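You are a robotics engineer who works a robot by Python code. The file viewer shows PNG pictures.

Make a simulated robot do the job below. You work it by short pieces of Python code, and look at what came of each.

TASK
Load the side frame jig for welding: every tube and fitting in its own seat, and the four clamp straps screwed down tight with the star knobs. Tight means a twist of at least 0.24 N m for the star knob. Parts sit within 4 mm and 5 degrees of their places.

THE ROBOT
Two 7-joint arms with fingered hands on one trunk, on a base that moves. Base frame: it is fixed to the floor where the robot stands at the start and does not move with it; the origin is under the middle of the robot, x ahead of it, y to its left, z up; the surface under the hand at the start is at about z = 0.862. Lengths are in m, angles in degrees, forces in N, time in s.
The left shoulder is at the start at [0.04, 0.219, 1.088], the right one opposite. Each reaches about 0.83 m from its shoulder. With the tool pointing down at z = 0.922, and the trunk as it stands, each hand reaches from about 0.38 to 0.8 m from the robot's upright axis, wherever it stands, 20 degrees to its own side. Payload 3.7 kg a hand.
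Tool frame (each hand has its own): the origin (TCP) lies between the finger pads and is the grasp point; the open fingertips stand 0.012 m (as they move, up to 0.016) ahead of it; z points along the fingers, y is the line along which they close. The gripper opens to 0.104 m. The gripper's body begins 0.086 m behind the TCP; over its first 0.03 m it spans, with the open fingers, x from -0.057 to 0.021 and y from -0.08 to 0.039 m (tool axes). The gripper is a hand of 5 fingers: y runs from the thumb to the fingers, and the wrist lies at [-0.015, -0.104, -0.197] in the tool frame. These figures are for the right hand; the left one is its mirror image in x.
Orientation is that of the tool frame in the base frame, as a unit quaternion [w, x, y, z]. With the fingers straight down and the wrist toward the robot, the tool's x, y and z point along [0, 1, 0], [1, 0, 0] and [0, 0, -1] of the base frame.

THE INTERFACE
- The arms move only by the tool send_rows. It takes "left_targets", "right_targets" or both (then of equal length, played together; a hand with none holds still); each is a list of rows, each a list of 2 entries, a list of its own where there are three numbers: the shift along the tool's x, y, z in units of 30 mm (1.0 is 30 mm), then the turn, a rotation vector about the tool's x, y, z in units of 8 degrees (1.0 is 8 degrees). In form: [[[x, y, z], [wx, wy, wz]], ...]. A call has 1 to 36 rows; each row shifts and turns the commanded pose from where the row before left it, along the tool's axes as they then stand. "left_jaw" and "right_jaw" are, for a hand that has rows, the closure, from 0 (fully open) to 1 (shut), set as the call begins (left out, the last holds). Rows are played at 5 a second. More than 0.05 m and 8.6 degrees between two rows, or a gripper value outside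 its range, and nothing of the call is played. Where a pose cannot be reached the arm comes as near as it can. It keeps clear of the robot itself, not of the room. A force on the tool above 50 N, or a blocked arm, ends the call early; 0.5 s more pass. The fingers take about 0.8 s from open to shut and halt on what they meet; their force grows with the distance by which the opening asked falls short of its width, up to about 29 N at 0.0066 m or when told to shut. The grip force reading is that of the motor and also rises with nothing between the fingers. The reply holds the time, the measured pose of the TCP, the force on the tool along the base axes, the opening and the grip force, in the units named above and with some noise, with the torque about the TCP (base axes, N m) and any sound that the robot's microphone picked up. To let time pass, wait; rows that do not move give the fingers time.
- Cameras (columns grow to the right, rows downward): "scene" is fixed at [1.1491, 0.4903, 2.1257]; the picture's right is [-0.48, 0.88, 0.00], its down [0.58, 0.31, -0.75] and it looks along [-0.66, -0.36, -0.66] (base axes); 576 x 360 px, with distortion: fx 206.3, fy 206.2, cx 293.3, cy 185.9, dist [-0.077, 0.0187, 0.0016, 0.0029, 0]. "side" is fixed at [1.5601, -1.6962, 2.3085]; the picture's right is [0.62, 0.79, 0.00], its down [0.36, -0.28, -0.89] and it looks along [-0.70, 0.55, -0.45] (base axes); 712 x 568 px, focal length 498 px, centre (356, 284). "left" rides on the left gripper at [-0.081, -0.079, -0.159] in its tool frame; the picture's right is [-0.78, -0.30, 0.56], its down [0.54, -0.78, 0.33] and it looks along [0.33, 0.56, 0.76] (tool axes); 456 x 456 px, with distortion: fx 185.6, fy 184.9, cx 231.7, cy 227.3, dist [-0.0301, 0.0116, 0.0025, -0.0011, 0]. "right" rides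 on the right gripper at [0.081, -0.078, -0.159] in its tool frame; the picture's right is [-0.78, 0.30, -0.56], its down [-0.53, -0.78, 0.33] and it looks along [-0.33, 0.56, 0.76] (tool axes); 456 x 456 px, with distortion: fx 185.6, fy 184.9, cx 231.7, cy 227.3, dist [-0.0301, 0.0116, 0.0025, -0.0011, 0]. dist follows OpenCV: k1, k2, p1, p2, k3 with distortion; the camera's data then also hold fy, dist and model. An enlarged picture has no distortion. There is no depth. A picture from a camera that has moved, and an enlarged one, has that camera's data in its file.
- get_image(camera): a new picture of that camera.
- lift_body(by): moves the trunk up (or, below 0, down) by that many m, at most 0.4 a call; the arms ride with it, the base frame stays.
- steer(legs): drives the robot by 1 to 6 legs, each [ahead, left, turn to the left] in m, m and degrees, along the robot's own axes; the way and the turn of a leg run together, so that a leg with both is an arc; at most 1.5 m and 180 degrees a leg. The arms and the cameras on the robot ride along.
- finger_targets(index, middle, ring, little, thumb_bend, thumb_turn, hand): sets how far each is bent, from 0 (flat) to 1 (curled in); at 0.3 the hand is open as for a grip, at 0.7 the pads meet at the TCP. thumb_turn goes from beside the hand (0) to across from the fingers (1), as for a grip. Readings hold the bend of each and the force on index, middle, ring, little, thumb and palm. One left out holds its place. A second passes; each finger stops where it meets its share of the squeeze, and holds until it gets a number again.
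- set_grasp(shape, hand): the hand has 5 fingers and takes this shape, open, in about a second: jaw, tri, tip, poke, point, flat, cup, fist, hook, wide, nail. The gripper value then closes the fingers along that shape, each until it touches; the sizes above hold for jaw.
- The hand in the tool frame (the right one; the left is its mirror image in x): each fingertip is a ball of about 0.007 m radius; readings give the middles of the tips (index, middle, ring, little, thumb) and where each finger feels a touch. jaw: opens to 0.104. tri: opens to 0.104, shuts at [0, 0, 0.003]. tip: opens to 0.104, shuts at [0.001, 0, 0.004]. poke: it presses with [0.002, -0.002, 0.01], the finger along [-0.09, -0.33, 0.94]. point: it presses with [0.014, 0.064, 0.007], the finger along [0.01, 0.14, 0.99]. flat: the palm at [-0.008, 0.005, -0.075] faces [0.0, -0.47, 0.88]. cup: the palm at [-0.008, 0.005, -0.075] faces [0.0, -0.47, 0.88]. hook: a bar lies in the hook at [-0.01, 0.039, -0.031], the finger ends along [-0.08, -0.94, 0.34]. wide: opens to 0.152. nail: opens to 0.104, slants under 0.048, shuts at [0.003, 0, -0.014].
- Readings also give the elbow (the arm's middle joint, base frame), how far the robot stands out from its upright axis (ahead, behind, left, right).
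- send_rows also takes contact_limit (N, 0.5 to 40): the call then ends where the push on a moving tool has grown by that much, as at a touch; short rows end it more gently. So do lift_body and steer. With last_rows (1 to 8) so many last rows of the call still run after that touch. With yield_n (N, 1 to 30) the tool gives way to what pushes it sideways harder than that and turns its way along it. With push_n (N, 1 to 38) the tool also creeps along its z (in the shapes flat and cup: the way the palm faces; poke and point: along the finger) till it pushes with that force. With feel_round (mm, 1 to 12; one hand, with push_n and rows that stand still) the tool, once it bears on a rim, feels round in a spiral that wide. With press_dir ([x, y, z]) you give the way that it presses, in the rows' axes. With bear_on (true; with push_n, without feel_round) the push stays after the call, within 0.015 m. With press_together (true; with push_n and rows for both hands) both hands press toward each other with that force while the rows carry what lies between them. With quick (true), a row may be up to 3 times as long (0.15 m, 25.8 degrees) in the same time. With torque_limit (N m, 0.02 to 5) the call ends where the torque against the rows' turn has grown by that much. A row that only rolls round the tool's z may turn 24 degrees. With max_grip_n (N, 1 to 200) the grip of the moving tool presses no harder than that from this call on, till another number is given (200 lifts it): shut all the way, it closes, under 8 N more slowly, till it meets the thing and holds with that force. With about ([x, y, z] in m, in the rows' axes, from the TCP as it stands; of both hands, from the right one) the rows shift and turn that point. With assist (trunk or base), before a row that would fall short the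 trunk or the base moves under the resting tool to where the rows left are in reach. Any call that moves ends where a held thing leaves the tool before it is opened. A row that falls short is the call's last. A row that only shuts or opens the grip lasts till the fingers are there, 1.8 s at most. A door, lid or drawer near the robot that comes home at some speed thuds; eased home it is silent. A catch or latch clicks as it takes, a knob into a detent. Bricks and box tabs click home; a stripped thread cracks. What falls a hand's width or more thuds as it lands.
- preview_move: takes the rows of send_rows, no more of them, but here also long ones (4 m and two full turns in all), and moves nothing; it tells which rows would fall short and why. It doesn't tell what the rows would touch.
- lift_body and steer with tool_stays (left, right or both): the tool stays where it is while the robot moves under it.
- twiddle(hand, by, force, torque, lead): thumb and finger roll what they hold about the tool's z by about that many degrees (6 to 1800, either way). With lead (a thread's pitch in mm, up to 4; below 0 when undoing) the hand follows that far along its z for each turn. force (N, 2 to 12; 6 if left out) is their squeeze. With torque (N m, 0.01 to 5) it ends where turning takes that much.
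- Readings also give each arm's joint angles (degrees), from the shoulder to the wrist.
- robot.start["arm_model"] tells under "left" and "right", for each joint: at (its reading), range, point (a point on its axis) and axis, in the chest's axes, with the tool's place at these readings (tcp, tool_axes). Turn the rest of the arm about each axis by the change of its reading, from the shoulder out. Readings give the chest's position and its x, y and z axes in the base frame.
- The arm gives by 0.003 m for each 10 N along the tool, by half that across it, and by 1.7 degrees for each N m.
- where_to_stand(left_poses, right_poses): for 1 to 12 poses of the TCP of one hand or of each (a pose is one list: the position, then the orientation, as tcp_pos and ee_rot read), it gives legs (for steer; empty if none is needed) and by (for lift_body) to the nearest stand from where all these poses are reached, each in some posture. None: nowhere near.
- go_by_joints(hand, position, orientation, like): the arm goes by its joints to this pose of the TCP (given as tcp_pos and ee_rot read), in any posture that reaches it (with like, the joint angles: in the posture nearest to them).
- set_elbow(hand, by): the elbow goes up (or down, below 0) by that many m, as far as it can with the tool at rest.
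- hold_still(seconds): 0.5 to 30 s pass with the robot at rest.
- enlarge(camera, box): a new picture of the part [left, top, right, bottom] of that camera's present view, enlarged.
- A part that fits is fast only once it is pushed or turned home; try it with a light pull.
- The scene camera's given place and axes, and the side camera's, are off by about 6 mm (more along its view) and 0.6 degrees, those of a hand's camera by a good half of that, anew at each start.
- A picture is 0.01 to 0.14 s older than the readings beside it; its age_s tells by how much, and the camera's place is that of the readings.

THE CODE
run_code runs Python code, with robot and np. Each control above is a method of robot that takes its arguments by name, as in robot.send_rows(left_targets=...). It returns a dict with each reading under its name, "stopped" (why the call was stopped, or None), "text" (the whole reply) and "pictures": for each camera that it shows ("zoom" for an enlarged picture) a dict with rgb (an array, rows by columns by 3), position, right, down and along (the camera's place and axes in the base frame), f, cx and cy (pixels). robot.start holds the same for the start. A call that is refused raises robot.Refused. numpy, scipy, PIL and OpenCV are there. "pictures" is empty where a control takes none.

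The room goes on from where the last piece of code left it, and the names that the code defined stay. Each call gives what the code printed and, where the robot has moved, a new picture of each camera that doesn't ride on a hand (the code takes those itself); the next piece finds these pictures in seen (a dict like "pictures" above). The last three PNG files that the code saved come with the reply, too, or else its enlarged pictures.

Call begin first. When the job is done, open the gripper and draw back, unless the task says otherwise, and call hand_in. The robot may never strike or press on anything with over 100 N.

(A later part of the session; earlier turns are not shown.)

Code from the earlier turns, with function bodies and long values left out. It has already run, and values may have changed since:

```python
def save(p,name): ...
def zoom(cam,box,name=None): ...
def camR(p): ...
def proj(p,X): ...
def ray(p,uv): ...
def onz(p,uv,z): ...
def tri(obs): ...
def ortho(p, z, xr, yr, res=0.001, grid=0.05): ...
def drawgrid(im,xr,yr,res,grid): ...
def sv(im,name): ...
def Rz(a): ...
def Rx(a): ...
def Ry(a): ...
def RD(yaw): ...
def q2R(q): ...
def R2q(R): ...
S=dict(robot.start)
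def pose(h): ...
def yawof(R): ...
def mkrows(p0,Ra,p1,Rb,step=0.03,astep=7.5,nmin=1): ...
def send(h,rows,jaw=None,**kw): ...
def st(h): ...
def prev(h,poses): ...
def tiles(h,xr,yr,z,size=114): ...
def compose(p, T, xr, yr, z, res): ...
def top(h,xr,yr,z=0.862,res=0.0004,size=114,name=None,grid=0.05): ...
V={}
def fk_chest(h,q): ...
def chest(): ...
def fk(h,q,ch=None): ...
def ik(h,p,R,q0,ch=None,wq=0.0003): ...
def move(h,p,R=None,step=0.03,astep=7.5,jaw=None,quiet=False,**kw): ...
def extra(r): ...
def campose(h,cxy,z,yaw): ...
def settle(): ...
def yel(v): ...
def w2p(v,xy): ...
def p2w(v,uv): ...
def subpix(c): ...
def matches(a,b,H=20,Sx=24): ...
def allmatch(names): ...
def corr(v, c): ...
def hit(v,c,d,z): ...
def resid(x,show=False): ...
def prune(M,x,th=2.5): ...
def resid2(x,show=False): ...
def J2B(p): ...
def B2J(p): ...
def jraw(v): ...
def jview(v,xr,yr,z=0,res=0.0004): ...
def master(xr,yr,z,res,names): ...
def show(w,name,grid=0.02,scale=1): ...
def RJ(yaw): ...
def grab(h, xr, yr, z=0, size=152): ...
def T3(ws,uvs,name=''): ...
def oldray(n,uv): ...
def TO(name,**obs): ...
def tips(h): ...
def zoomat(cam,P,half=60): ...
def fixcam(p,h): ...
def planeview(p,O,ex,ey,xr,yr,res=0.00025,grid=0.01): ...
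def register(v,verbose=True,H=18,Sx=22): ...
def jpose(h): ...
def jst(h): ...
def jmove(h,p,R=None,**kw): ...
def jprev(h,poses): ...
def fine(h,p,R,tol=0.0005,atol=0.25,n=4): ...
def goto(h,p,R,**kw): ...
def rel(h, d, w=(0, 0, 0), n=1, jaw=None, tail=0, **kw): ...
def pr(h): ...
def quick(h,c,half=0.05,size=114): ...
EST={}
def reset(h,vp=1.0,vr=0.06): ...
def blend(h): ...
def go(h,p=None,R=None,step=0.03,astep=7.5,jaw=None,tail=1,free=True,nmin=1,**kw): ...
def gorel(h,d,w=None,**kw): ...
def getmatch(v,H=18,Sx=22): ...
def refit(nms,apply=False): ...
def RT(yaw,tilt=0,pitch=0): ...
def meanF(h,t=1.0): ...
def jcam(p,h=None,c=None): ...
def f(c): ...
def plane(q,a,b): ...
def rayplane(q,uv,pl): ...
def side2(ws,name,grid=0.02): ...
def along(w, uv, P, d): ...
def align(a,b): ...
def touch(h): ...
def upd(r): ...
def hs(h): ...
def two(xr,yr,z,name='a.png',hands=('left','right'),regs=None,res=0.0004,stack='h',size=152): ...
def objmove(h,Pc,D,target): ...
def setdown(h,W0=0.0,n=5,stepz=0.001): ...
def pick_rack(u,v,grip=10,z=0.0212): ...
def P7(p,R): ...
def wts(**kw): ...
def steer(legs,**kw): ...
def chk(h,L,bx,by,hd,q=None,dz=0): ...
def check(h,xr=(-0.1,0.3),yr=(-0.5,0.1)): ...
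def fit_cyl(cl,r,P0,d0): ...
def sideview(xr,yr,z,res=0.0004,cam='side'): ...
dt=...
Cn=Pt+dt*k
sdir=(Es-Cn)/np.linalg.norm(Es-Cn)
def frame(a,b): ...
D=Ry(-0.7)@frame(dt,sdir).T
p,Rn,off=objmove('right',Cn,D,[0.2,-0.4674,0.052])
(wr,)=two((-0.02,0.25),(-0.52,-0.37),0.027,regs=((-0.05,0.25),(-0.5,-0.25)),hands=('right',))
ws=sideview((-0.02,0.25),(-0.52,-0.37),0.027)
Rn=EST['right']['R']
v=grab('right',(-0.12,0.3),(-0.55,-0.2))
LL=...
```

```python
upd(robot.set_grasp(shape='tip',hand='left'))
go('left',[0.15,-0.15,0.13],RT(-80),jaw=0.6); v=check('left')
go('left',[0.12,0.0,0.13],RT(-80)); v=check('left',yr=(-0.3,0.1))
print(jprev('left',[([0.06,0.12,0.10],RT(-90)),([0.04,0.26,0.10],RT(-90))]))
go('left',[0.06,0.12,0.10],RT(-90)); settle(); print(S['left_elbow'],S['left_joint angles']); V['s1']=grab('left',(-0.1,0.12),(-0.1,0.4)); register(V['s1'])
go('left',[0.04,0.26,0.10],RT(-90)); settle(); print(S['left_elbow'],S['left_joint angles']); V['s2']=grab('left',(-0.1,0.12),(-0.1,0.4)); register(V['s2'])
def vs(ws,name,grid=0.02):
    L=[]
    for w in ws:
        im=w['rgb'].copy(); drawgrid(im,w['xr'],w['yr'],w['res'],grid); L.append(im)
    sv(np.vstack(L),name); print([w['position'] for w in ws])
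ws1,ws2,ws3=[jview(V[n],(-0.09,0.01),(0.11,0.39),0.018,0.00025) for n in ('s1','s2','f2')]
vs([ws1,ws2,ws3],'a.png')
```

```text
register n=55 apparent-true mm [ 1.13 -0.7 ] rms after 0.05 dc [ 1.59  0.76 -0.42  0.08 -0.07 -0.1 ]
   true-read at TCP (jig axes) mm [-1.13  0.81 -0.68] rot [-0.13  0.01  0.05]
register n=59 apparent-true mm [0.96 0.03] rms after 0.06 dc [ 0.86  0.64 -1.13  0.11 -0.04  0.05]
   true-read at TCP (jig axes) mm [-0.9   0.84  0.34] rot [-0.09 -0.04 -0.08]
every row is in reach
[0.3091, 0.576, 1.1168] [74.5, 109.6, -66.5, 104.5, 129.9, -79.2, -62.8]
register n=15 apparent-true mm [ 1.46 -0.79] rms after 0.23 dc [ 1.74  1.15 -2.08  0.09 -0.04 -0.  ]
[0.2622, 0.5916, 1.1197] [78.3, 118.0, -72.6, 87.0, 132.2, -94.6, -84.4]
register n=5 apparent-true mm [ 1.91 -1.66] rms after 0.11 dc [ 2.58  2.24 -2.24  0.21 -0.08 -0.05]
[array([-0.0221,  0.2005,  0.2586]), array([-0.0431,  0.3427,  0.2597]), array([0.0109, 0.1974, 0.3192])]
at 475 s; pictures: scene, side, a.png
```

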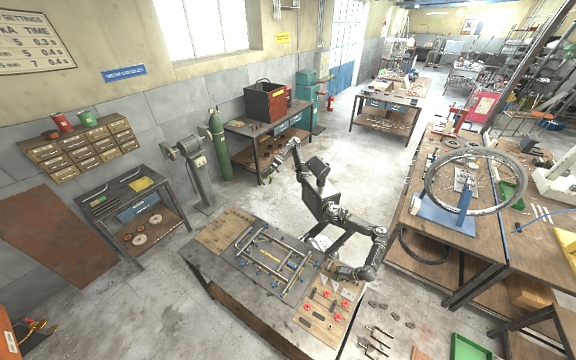

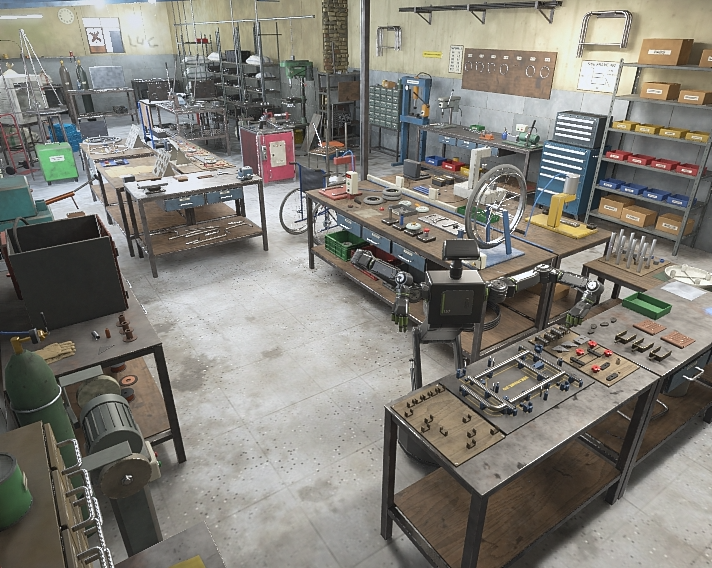

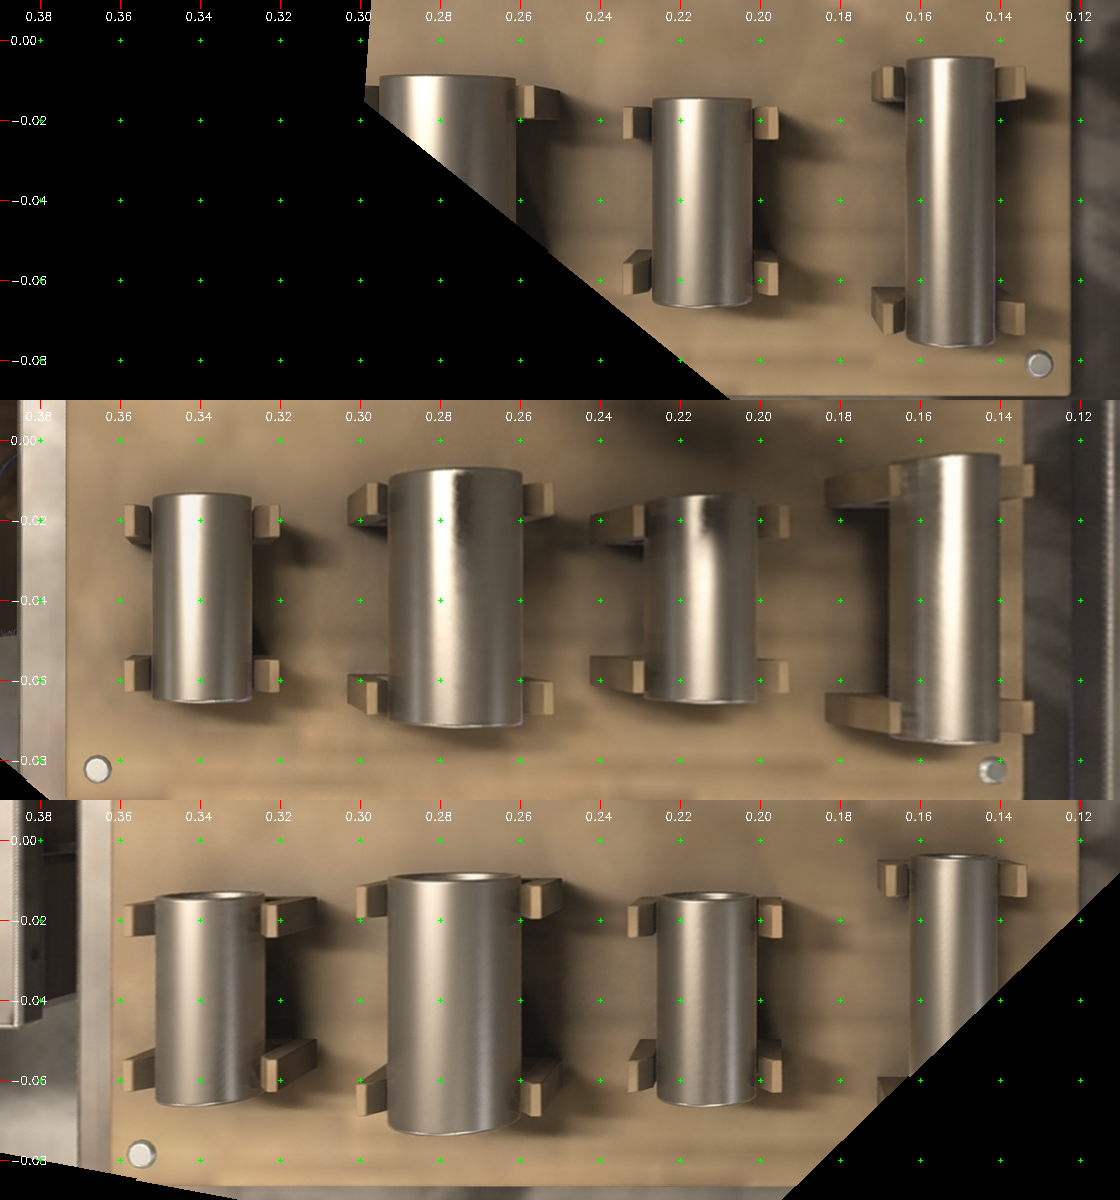

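```python
BL=np.array([0.001,-0.0007,0])   # left hand: read minus true at this stand
def pick(h,C,R,jaw,grip,dz=0.0027,up=0.012,lim=3.5,hover=0.07):
    T_=np.array(C,float)+(BL if h=='left' else 0)-dz*R[:,2]
    go(h,T_-hover*R[:,2],R,jaw=jaw); go(h,T_-0.028*R[:,2],R,step=0.01)
    ok=go(h,T_,R,step=0.0035,contact_limit=lim); hs(h); print('   target',T_*1e3,'elbow z',S[h+'_elbow'][2])
    if not ok: return False
    go(h,jaw=1,tail=3,max_grip_n=grip); hs(h)
    if up: gorel(h,[0,0,up],step=0.003,free=False); print(meanF(h,1)); hs(h)
    return True
pick('left',[-0.0425,0.2143,0.019],RT(-90),0.65,8,dz=0.003)
sv(zoomat('left',pose('left')[0],50)['rgb'],'a.png'); sv(zoomat('side',pose('left')[0],40)['rgb'],'b.png')
```

```text
left t=479 J [-40.6 214.3  21.1] yaw -90.2 z [ 0.002  0.    -1.   ] F [-0.2, 0.9, -0.1] T [0.01, 0.03, -0.01] open 0.0349 grip 0.1 ff [0.0, 0.0, 0.0, 0.0, 0.0, 0.1] stop: None
   tips [[0.0, 24.9, 3.7], [9.3, -3.9, -47.2], [0.0, -26.5, 3.5]] touch [None, None, None, None, None]
   target [-41.5 213.6  22. ] elbow z 1.111
left t=481 J [-40.6 213.5  21.4] yaw -90.3 z [ 0.004 -0.002 -1.   ] F [-0.1, -1.0, 0.6] T [-0.02, 0.06, 0.02] open 0.0196 grip 7.9 ff [8.6, 0.0, 0.0, 0.0, 6.7, 0.0] stop: None
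   tips [[-0.5, 16.9, 3.4], [8.5, -2.4, -56.6], [-0.3, -18.4, 1.2]] touch [[-0.3, 11.4, 2.6], None, None, None, [0.3, -12.9, 1.6]]
[-0.18  0.   -0.28]
left t=484 J [-41.1 213.   33. ] yaw -90.4 z [ 0.002  0.    -1.   ] F [-0.2, -0.3, -0.8] T [0.01, 0.02, 0.02] open 0.0203 grip 8.2 ff [7.5, 0.1, 0.0, 0.0, 7.6, 0.0] stop: None
   tips [[0.2, 16.0, 3.5], [8.6, -3.3, -58.6], [-1.0, -18.2, 3.1]] touch [[-1.4, 11.4, 2.5], None, None, None, [0.3, -13.2, 2.3]]
at 484 s; pictures: scene, side, a.png, b.png
```

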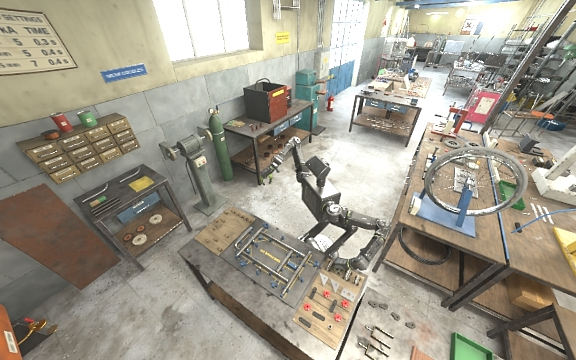

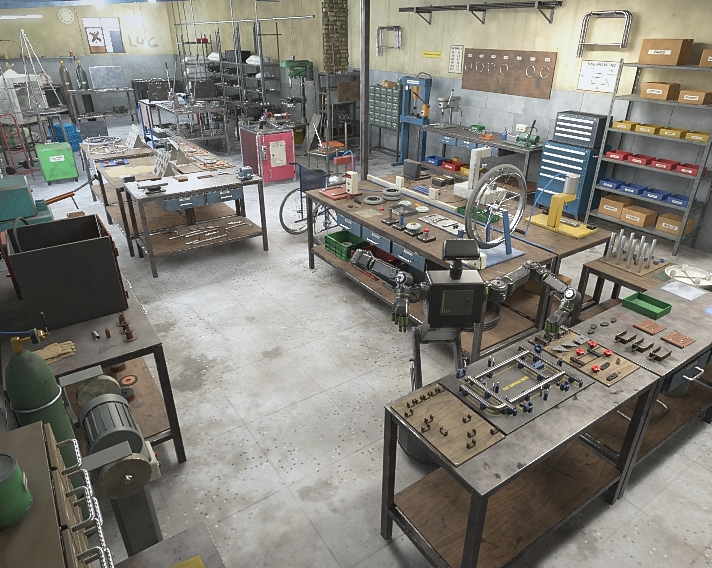

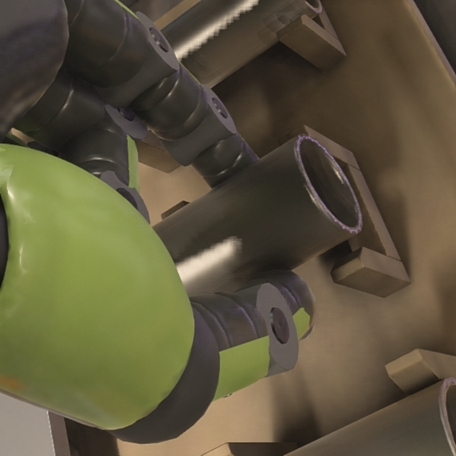

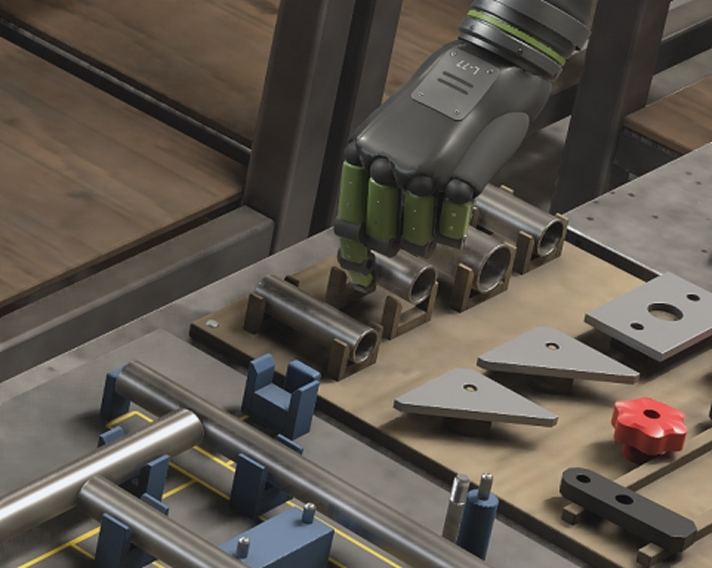

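```python
gorel('left',[0,0,0.08],step=0.015,tail=0)
print(jprev('left',[([0.1,0.0,0.115],RT(-90)),([0.2345,-0.325,0.10],RT(-90)),([0.2345,-0.325,0.03],RT(-90))]))
print(jprev('right',[([0.02,-0.50,0.14],RT(10))]))
go('right',[0.02,-0.50,0.14],RT(10))
go('left',[0.1,0.0,0.115],RT(-90),tail=0); go('left',np.array([0.2345,-0.325,0.10])+BL,RT(-90)); go('left',np.array([0.2345,-0.325,0.06])+BL,step=0.008); hs('left')
wl,wr=two((0.18,0.30),(-0.39,-0.26),0.0575,regs=((0.05,0.3),(-0.45,-0.2)),res=0.00025,size=114)
ws=sideview((0.18,0.30),(-0.39,-0.26),0.0575,0.00025); side2([wl,wr,ws],'a.png')
```

```text
every row is in reach
right hand would fall short: row 3 (row 3: joint 1, 2 at its end (1 is at the shoulder); short by 0.013 m and 2.0 degrees; another posture of the arm reaches the last pose; with assist the robot looks for a place from which the rows are in reach)
NOTE: right hand out of reach, approached as far as the arm can: row 12 (row 12: joint 1, 2 at its end (1 is at the shoulder); short by 0.011 m and 2.0 degrees)
left t=497 J [ 235.9 -325.5   58.9] yaw -89.8 z [-0.002  0.002 -1.   ] F [-0.3, 0.6, -0.2] T [0.01, -0.01, 0.05] open 0.0188 grip 7.8 ff [7.0, 0.0, 0.0, 0.0, 7.2, 0.0] stop: None
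   tips [[0.2, 16.0, 3.5], [8.6, -3.3, -58.6], [-1.0, -18.0, 2.6]] touch [[-0.1, 12.1, 3.6], None, None, None, [0.1, -13.2, 2.7]]
register n=26 apparent-true mm [ 0.76 -0.6 ] rms after 0.03 dc [ 0.39  0.2  -0.88  0.01  0.02 -0.07]
register n=55 apparent-true mm [1.62 0.21] rms after 0.02 dc [-0.86  1.18  0.02  0.09 -0.01 -0.04]
[array([ 0.1545, -0.2472,  0.2184]), array([-0.0809, -0.4317,  0.3026])]
at 497 s; pictures: scene, side, a.png
```

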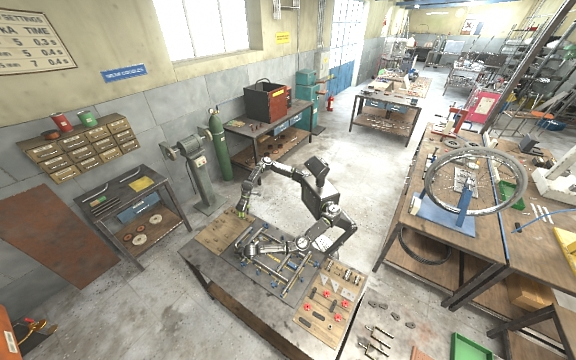

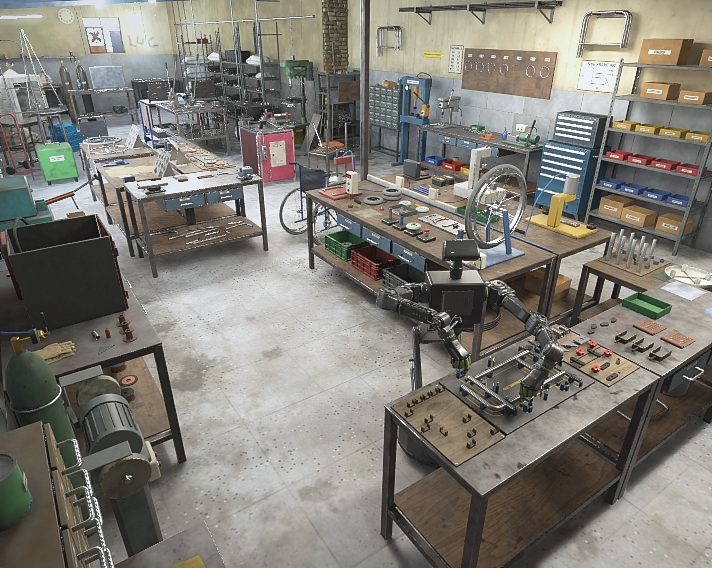

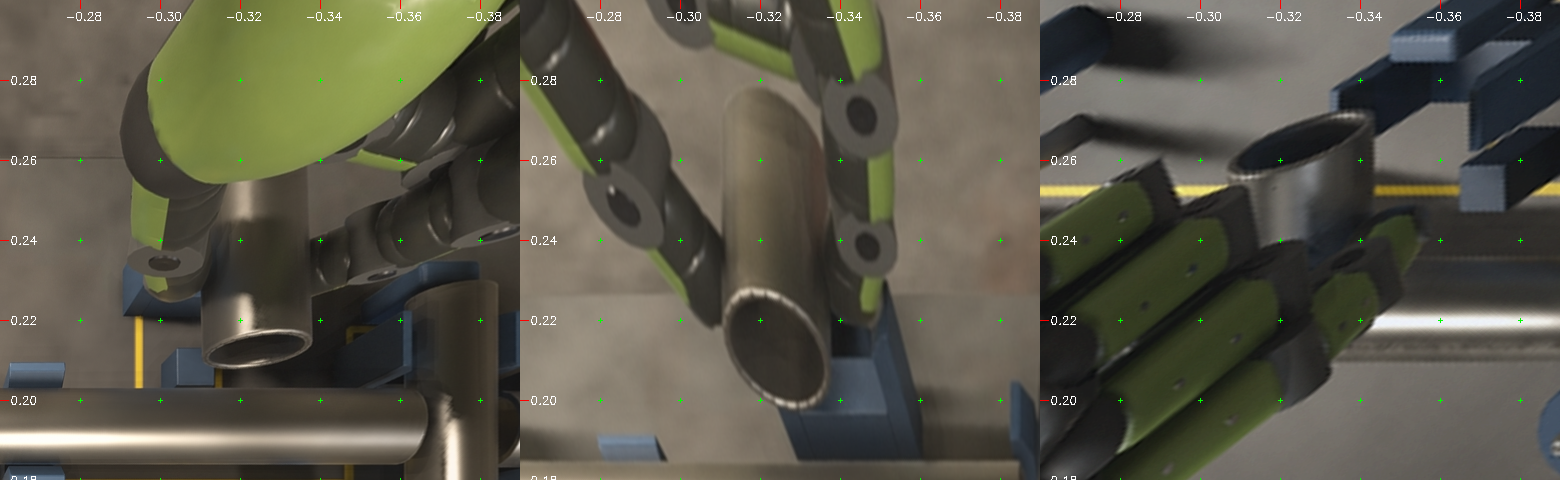

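```python
ok=gorel('left',[-0.0003,-0.0005,-0.034],step=0.0025,contact_limit=2.5,free=False); hs('left'); print(meanF('left',0.5))
wl,wr=two((0.18,0.30),(-0.39,-0.26),0.027,regs=((0.05,0.3),(-0.45,-0.2)),res=0.00025,size=114)
ws=sideview((0.18,0.30),(-0.39,-0.26),0.027,0.00025); side2([wl,wr,ws],'a.png')
```

```text
NOTE: stopped in row 15 (left hand): the force on the tool changed by as much as was asked; the commanded pose now lies on the row's line, as far along as the tool got
left t=501 J [ 235.9 -325.1   29.5] yaw -89.8 z [-0.002  0.002 -1.   ] F [-0.1, 0.6, -0.4] T [-0.02, 0.03, -0.02] open 0.0189 grip 8.7 ff [7.1, 0.0, 0.0, 0.0, 7.2, 0.0] stop: stopped in row 15 (left hand): the force on the tool changed by as much as was asked; the commanded pose now lies on the row's line, as far along as the tool got
   tips [[0.2, 16.0, 3.5], [8.6, -3.3, -58.6], [-1.0, -18.0, 2.6]] touch [[0.2, 11.9, 3.2], None, None, None, [-1.3, -12.0, 2.3]]
[ 0.31  0.07 -0.33]
register n=22 apparent-true mm [ 0.38 -0.75] rms after 0.02 dc [ 0.4   0.38 -0.63  0.01  0.01  0.01]
register n=56 apparent-true mm [1.62 0.21] rms after 0.03 dc [-0.66  0.93 -0.06  0.05 -0.03 -0.07]
[array([ 0.1543, -0.2479,  0.1887]), array([-0.0807, -0.4317,  0.3029])]
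at 501 s; pictures: scene, side, a.png
```

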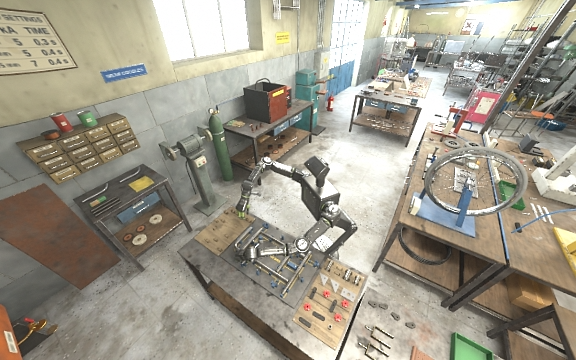

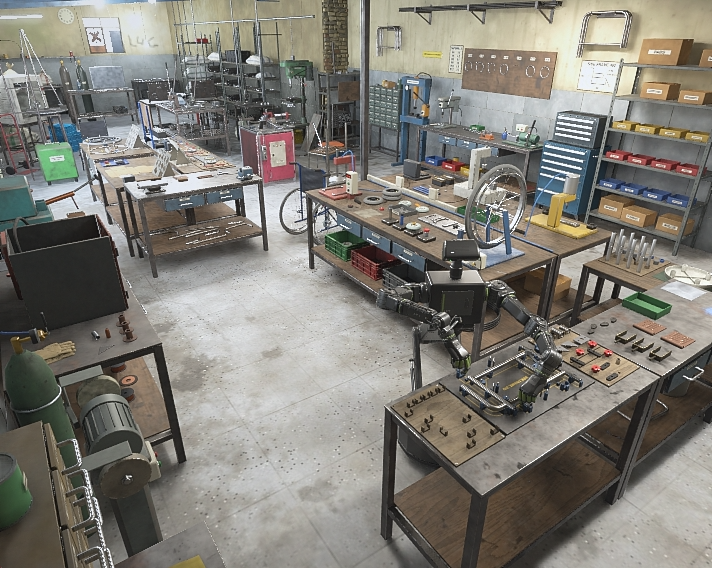

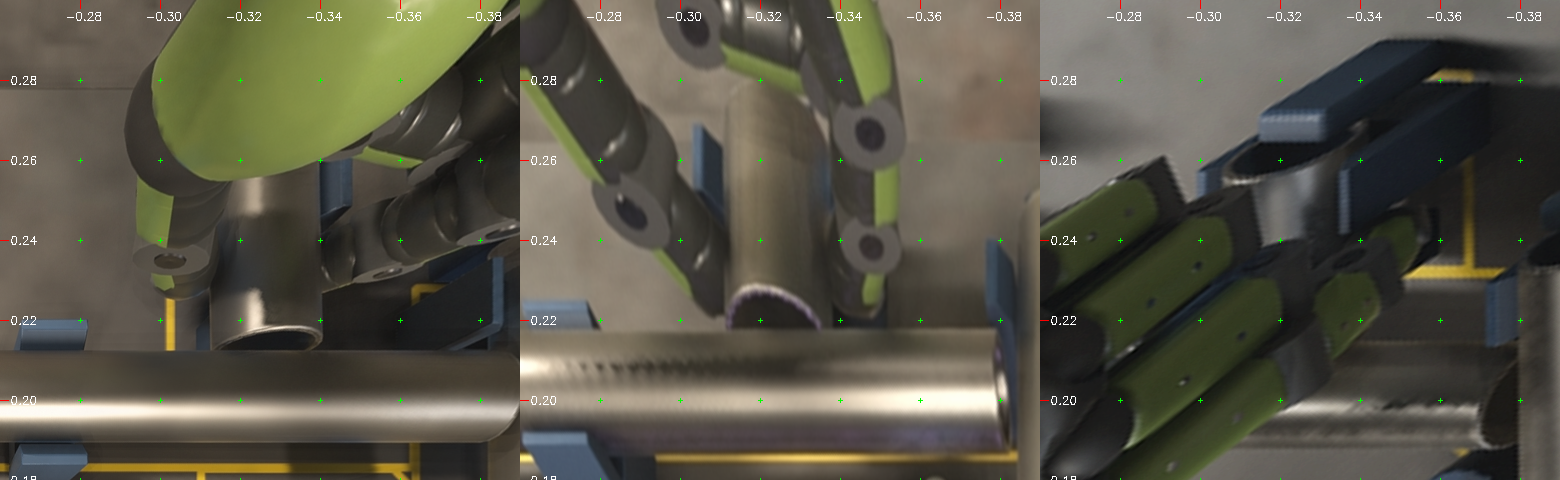

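```python
def release(h,jaw,back=0.04,up=0.04):
    gorel(h,[0,0,-0.0005],free=False,tail=0); go(h,jaw=jaw,tail=3); hs(h)
    R=EST[h]['R']; gorel(h,-back*R[:,2],step=0.005,contact_limit=3,tail=0); gorel(h,[0,0,up])
release('left',0.66)
(w,)=two((0.18,0.30),(-0.39,-0.26),0.027,regs=((0.05,0.3),(-0.45,-0.2)),res=0.00025,size=114,hands=('left',),name='b.png')
go('left',[0.1,0.0,0.115],RT(-90),tail=0)
if pick('left',[-0.0425,0.3385,0.019],RT(-90),0.65,8,dz=0.003):
    gorel('left',[0,0,0.08],step=0.015,tail=0)
    go('left',np.array([0.2345,-0.075,0.11])+BL,RT(-90)); go('left',np.array([0.2345,-0.075,0.06])+BL,step=0.008); hs('left')
    wl,wr=two((0.18,0.30),(-0.14,-0.01),0.0575,regs=((0.05,0.3),(-0.3,0.05)),res=0.00025,size=114)
    ws=sideview((0.18,0.30),(-0.14,-0.01),0.0575,0.00025); side2([wl,wr,ws],'a.png')
```

```text
left t=503 J [ 235.8 -325.    29.8] yaw -89.8 z [-0.002  0.002 -1.   ] F [-0.6, 0.7, -0.3] T [0.02, -0.02, 0.04] open 0.0365 grip 0.1 ff [0.1, 0.0, 0.0, 0.0, 0.0, 0.0] stop: None
   tips [[0.1, 24.7, 4.4], [8.5, -4.2, -46.8], [0.3, -25.9, 3.5]] touch [None, None, None, None, None]
register n=32 apparent-true mm [ 0.93 -2.07] rms after 0.02 dc [ 1.06  0.86 -1.29  0.02  0.08  0.1 ]
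[array([ 0.1556, -0.2476,  0.269 ])]
left t=517 J [-42.7 337.2  21.9] yaw -89.8 z [-0.002  0.002 -1.   ] F [0.5, -0.3, -1.0] T [0.01, 0.01, 0.0] open 0.0371 grip 0.1 ff [0.0, 0.1, 0.1, 0.0, 0.1, 0.1] stop: None
   tips [[0.1, 24.7, 4.4], [8.5, -4.2, -46.8], [0.3, -25.9, 3.5]] touch [None, None, None, None, None]
   target [-41.5 337.8  22. ] elbow z 1.1218
left t=519 J [-41.8 336.9  21.7] yaw -89.8 z [-0.002 -0.    -1.   ] F [0.8, -1.2, 0.3] T [-0.01, -0.01, 0.0] open 0.0232 grip 8.2 ff [7.0, 0.0, 0.0, 0.1, 6.6, 0.0] stop: None
   tips [[-0.8, 17.2, 4.7], [8.0, -3.4, -55.9], [0.6, -18.7, 2.0]] touch [[-1.0, 12.6, 4.2], None, None, None, [-0.6, -13.3, 2.4]]
[ 0.25  0.15 -0.39]
left t=521 J [-41.5 339.5  33.9] yaw -89.8 z [-0.002  0.002 -1.   ] F [0.5, -0.3, -0.9] T [0.03, 0.0, 0.03] open 0.0228 grip 8.1 ff [6.8, 0.0, 0.1, 0.0, 6.7, 0.0] stop: None
   tips [[0.0, 15.6, 4.2], [7.7, -3.4, -58.3], [0.6, -18.7, 2.0]] touch [[0.2, 12.0, 4.4], None, None, None, [0.7, -12.8, 1.5]]
left t=529 J [232.8 -76.9  60.6] yaw -89.8 z [-0.002  0.002 -1.   ] F [-0.2, -0.2, -1.0] T [0.03, -0.02, 0.04] open 0.0228 grip 8.5 ff [6.7, 0.1, 0.0, 0.0, 6.7, 0.0] stop: None
   tips [[0.0, 15.6, 4.2], [7.7, -3.4, -58.3], [0.6, -18.7, 2.0]] touch [[0.3, 11.8, 3.5], None, None, None, [-0.2, -12.6, 2.2]]
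register n=50 apparent-true mm [ 0.28 -0.85] rms after 0.03 dc [ 0.97  0.89 -1.03  0.01 -0.08 -0.11]
register n=52 apparent-true mm [0.47 0.32] rms after 0.02 dc [ 0.07  1.17  0.25  0.13 -0.01  0.  ]
[array([0.1522, 0.0024, 0.2208]), array([-0.0807, -0.4307,  0.3026])]
at 529 s; pictures: scene, side, b.png, a.png
```

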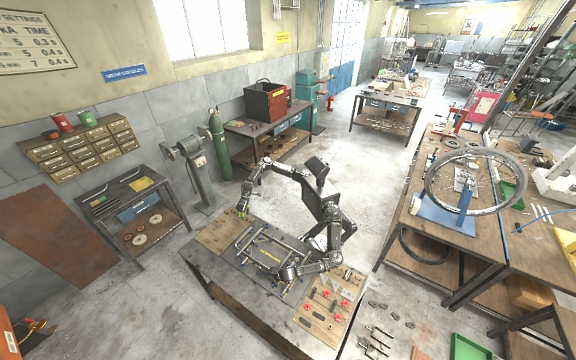

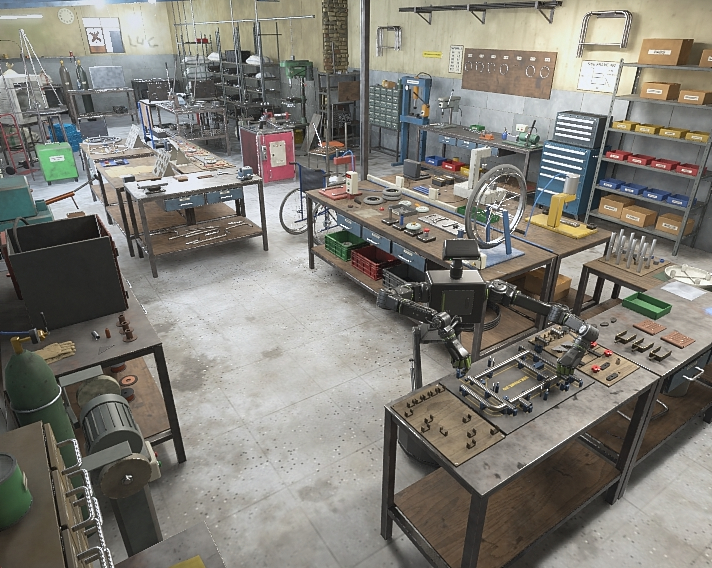

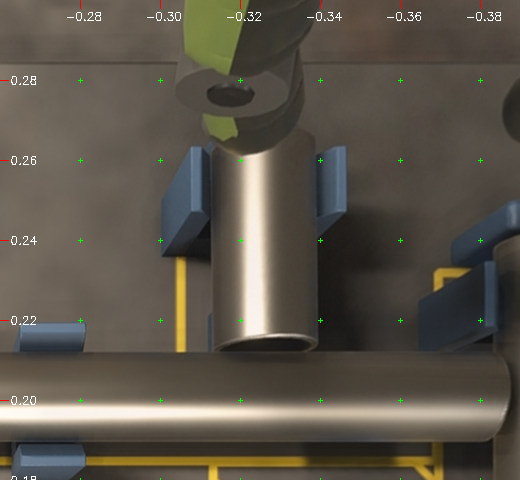

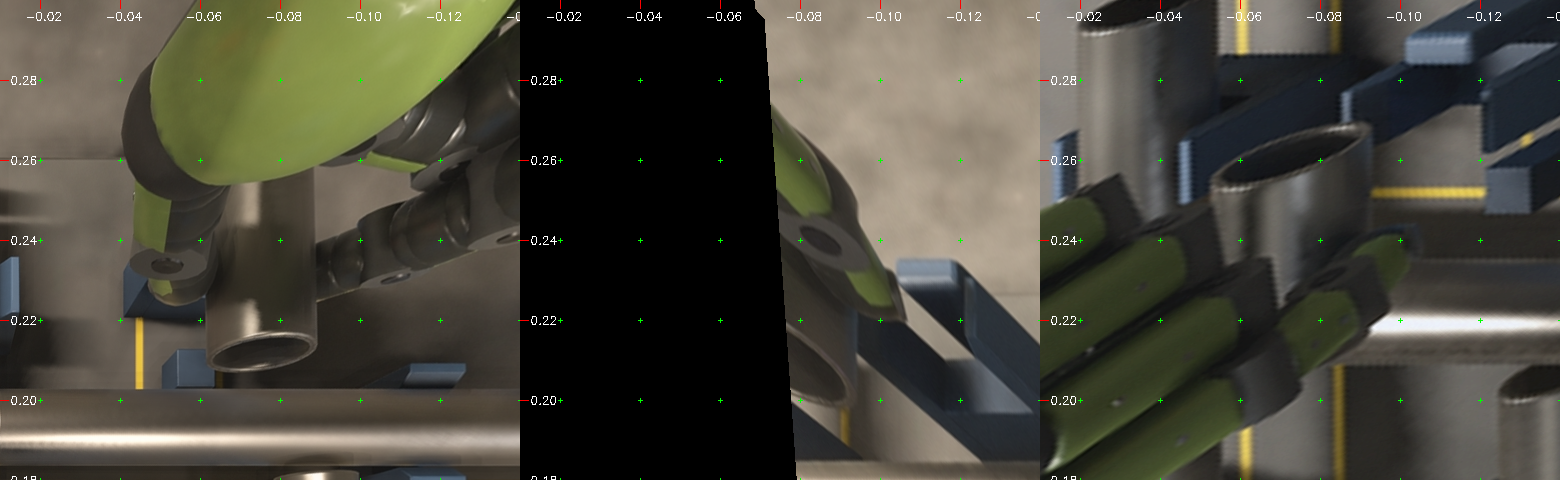

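```python
ok=gorel('left',[0.0003,0.0003,-0.035],step=0.0025,contact_limit=2.5,free=False); hs('left')
if jpose('left')[0][2]<0.032:
    release('left',0.66)
go('left',[0.25,-0.12,0.12],RT(-70))
(w,)=two((0.18,0.30),(-0.14,-0.01),0.027,regs=((0.05,0.3),(-0.3,0.05)),res=0.00025,size=114,hands=('left',),name='b.png')
```

```text
NOTE: stopped in row 15 (left hand): the force on the tool changed by as much as was asked; the commanded pose now lies on the row's line, as far along as the tool got
left t=532 J [233.8 -77.5  30.8] yaw -89.8 z [-0.002  0.002 -1.   ] F [0.9, -0.2, 0.7] T [0.02, -0.04, -0.03] open 0.0228 grip 8.1 ff [6.9, 0.0, 0.1, 0.1, 7.0, 0.0] stop: stopped in row 15 (left hand): the force on the tool changed by as much as was asked; the commanded pose now lies on the row's line, as far along as the tool got
   tips [[0.0, 15.6, 4.2], [7.7, -3.4, -58.3], [0.6, -18.7, 2.0]] touch [[-0.6, 11.8, 3.4], None, None, None, [-0.2, -13.5, 1.7]]
left t=535 J [234.4 -75.   29.7] yaw -89.8 z [-0.002  0.002 -1.   ] F [0.6, -0.1, 0.0] T [0.02, -0.01, 0.01] open 0.0371 grip 0.1 ff [0.1, 0.0, 0.1, 0.0, 0.1, 0.1] stop: None
   tips [[0.3, 25.4, 3.8], [9.4, -4.2, -47.5], [0.7, -26.5, 1.9]] touch [None, None, None, None, None]
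register n=52 apparent-true mm [-0.13  0.42] rms after 0.04 dc [-0.02 -0.92 -1.01 -0.14 -0.14  0.03]
[array([ 0.1458, -0.0734,  0.2811])]
at 539 s; pictures: scene, side, b.png
```

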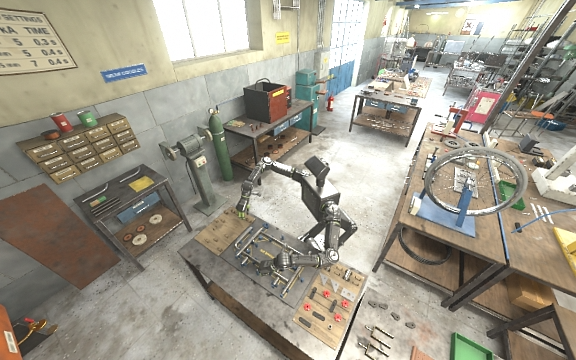

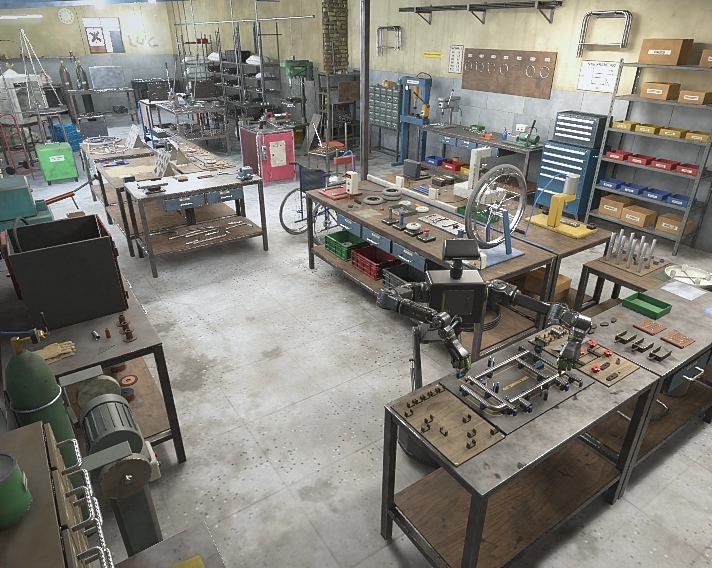

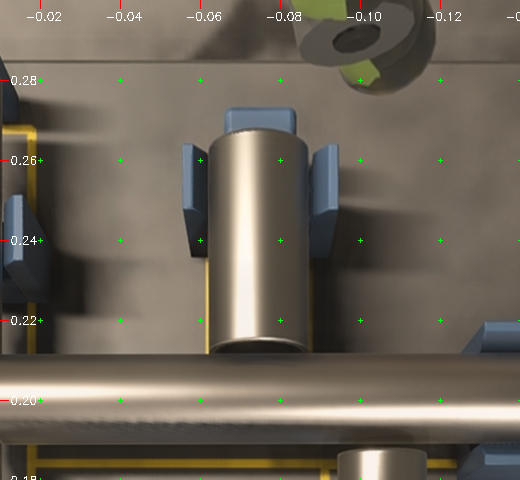

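```python
print(jprev('right',[([-0.04,-0.60,0.15],RT(10))])); go('right',[-0.04,-0.60,0.15],RT(10))
go('left',[0.1,0.1,0.115],RT(-90),tail=0)
if pick('left',[-0.0395,0.277,0.022],RT(-90),0.56,9,dz=0.003):
    gorel('left',[0,0,0.085],step=0.015,tail=0)
    print(jprev('left',[([0.08,0.0,0.12],RT(-90)),([-0.052,-0.395,0.12],RT(-90)),([-0.052,-0.395,0.03],RT(-90))]))
    go('left',[0.08,0.0,0.12],RT(-90),tail=0)
    go('left',np.array([-0.052,-0.395,0.12])+BL,RT(-90)); go('left',np.array([-0.052,-0.395,0.068])+BL,step=0.008); hs('left'); print(S['left_elbow'])
    wl,wr=two((-0.11,0.01),(-0.46,-0.33),0.065,regs=((-0.1,0.2),(-0.5,-0.3)),res=0.00025,size=114)
    ws=sideview((-0.11,0.01),(-0.46,-0.33),0.065,0.00025); side2([wl,wr,ws],'a.png')
```

```text
every row is in reach
left t=549 J [-40.2 274.4  25. ] yaw -89.8 z [ 0.004 -0.002 -1.   ] F [0.2, -0.4, -1.6] T [0.01, -0.02, 0.01] open 0.0431 grip 0.0 ff [0.0, 0.0, 0.0, 0.0, 0.1, 0.1] stop: None
   tips [[0.2, 29.9, 4.0], [9.6, -3.7, -47.0], [-0.4, -29.4, 2.8]] touch [None, None, None, None, None]
   target [-38.5 276.3  25. ] elbow z 1.1395
left t=551 J [-40.  274.9  25.1] yaw -89.7 z [ 0.004 -0.002 -1.   ] F [0.9, 2.1, -0.1] T [-0.01, 0.02, 0.04] open 0.0263 grip 9.6 ff [7.5, 0.0, 0.1, 0.0, 9.4, 0.1] stop: None
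   tips [[-0.7, 21.1, 4.5], [8.5, -3.8, -56.2], [0.0, -21.0, 3.7]] touch [[-0.4, 17.3, 4.8], None, None, None, [0.1, -14.8, 3.3]]
[-0.04  0.05 -0.66]
left t=553 J [-39.  276.5  37.2] yaw -89.8 z [ 0.004 -0.002 -1.   ] F [-0.3, -0.2, -0.2] T [0.01, 0.0, 0.0] open 0.0257 grip 9.1 ff [8.6, 0.1, 0.0, 0.1, 8.6, 0.0] stop: None
   tips [[0.3, 21.0, 3.7], [7.0, -1.2, -59.7], [-0.3, -19.7, 2.9]] touch [[0.6, 17.0, 4.5], None, None, None, [0.1, -15.3, 3.8]]
every row is in reach
left t=563 J [ -51.5 -395.8   67.5] yaw -90.2 z [-0.002 -0.002 -1.   ] F [-0.4, -0.9, -0.4] T [-0.01, -0.02, 0.02] open 0.0285 grip 8.9 ff [9.0, 0.1, 0.0, 0.0, 9.0, 0.0] stop: None
   tips [[0.1, 21.3, 3.6], [7.0, -1.2, -59.7], [-0.1, -19.5, 3.2]] touch [[0.6, 17.0, 3.3], None, None, None, [0.1, -14.5, 3.1]]
[0.499, 0.1953, 1.0169]
register n=13 apparent-true mm [-1.73 -1.23] rms after 0.02 dc [-0.39 -0.04 -1.43 -0.06 -0.12 -0.06]
register n=7 apparent-true mm [ 1.   -0.62] rms after 0.1 dc [-0.03  0.35 -0.85  0.01 -0.08 -0.04]
[array([-0.1324, -0.3166,  0.2276]), array([-0.135 , -0.5306,  0.3109])]
at 563 s; pictures: scene, side, a.png
```

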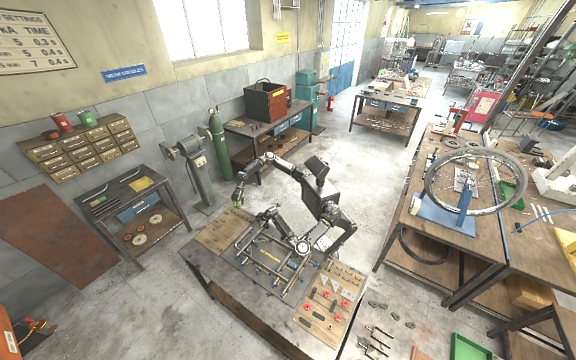

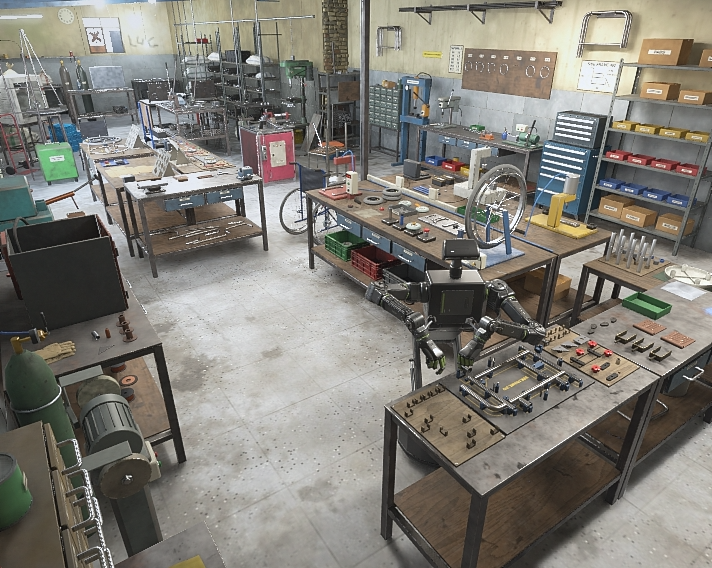

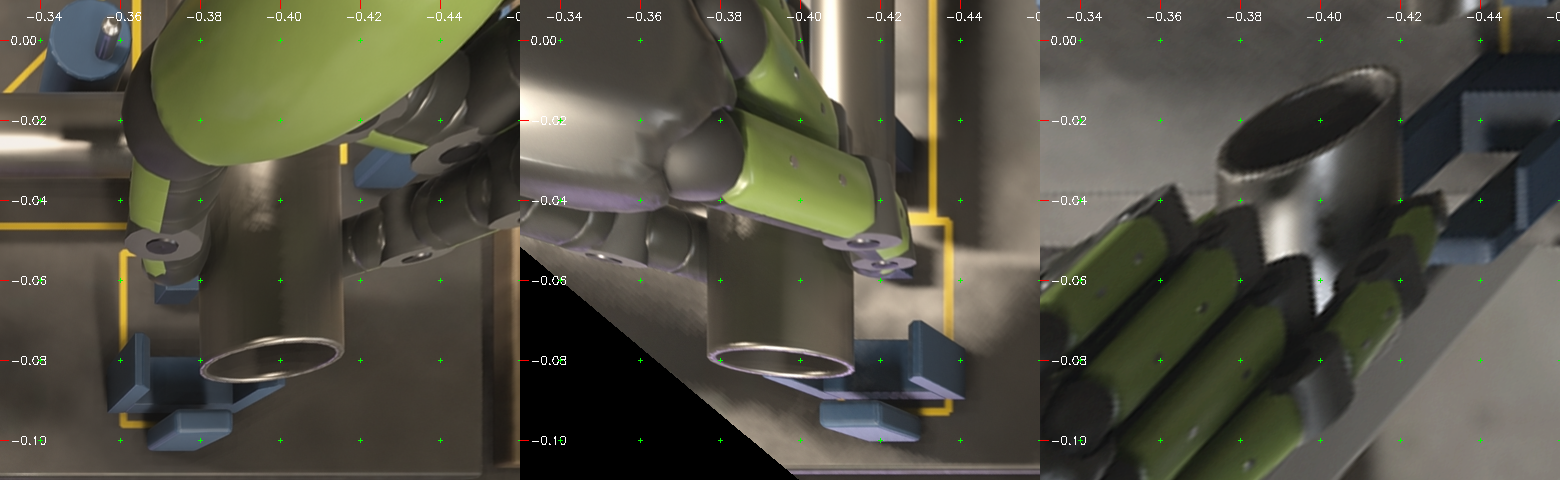

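```python
gorel('left',[-0.0012,0.0015,-0.010],step=0.005,free=False)
ok=gorel('left',[0,0,-0.034],step=0.0025,contact_limit=2.5,free=False); hs('left'); print(meanF('left',0.5),S['left_elbow'])
wl,wr=two((-0.11,0.01),(-0.46,-0.33),0.027,regs=((-0.1,0.2),(-0.5,-0.3)),res=0.00025,size=114)
ws=sideview((-0.11,0.01),(-0.46,-0.33),0.027,0.00025); side2([wl,wr,ws],'a.png')
```

```text
NOTE: stopped in row 14 (left hand): the force on the tool changed by as much as was asked; the commanded pose now lies on the row's line, as far along as the tool got
left t=568 J [ -54.  -394.3   29.7] yaw -90.2 z [ 0.    -0.002 -1.   ] F [1.4, -0.4, -0.6] T [-0.03, -0.03, 0.0] open 0.0276 grip 9.0 ff [9.0, 0.0, 0.0, 0.0, 8.2, 0.1] stop: stopped in row 14 (left hand): the force on the tool changed by as much as was asked; the commanded pose now lies on the row's line, as far along as the tool got
   tips [[0.1, 20.4, 3.5], [7.0, -1.2, -59.7], [0.4, -19.7, 3.2]] touch [[0.2, 16.8, 3.5], None, None, None, [0.3, -14.4, 2.1]]
[ 0.94 -1.06 -0.05] [0.4934, 0.2051, 0.9902]
register n=11 apparent-true mm [ 0.06 -1.24] rms after 0.03 dc [ 0.39  1.08 -0.55 -0.   -0.   -0.  ]
register n=19 apparent-true mm [ 0.94 -0.79] rms after 0.05 dc [-0.49  0.33 -0.8   0.08  0.02 -0.09]
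[array([-0.1348, -0.3148,  0.1901]), array([-0.1351, -0.5303,  0.3104])]
at 568 s; pictures: scene, side, a.png
```

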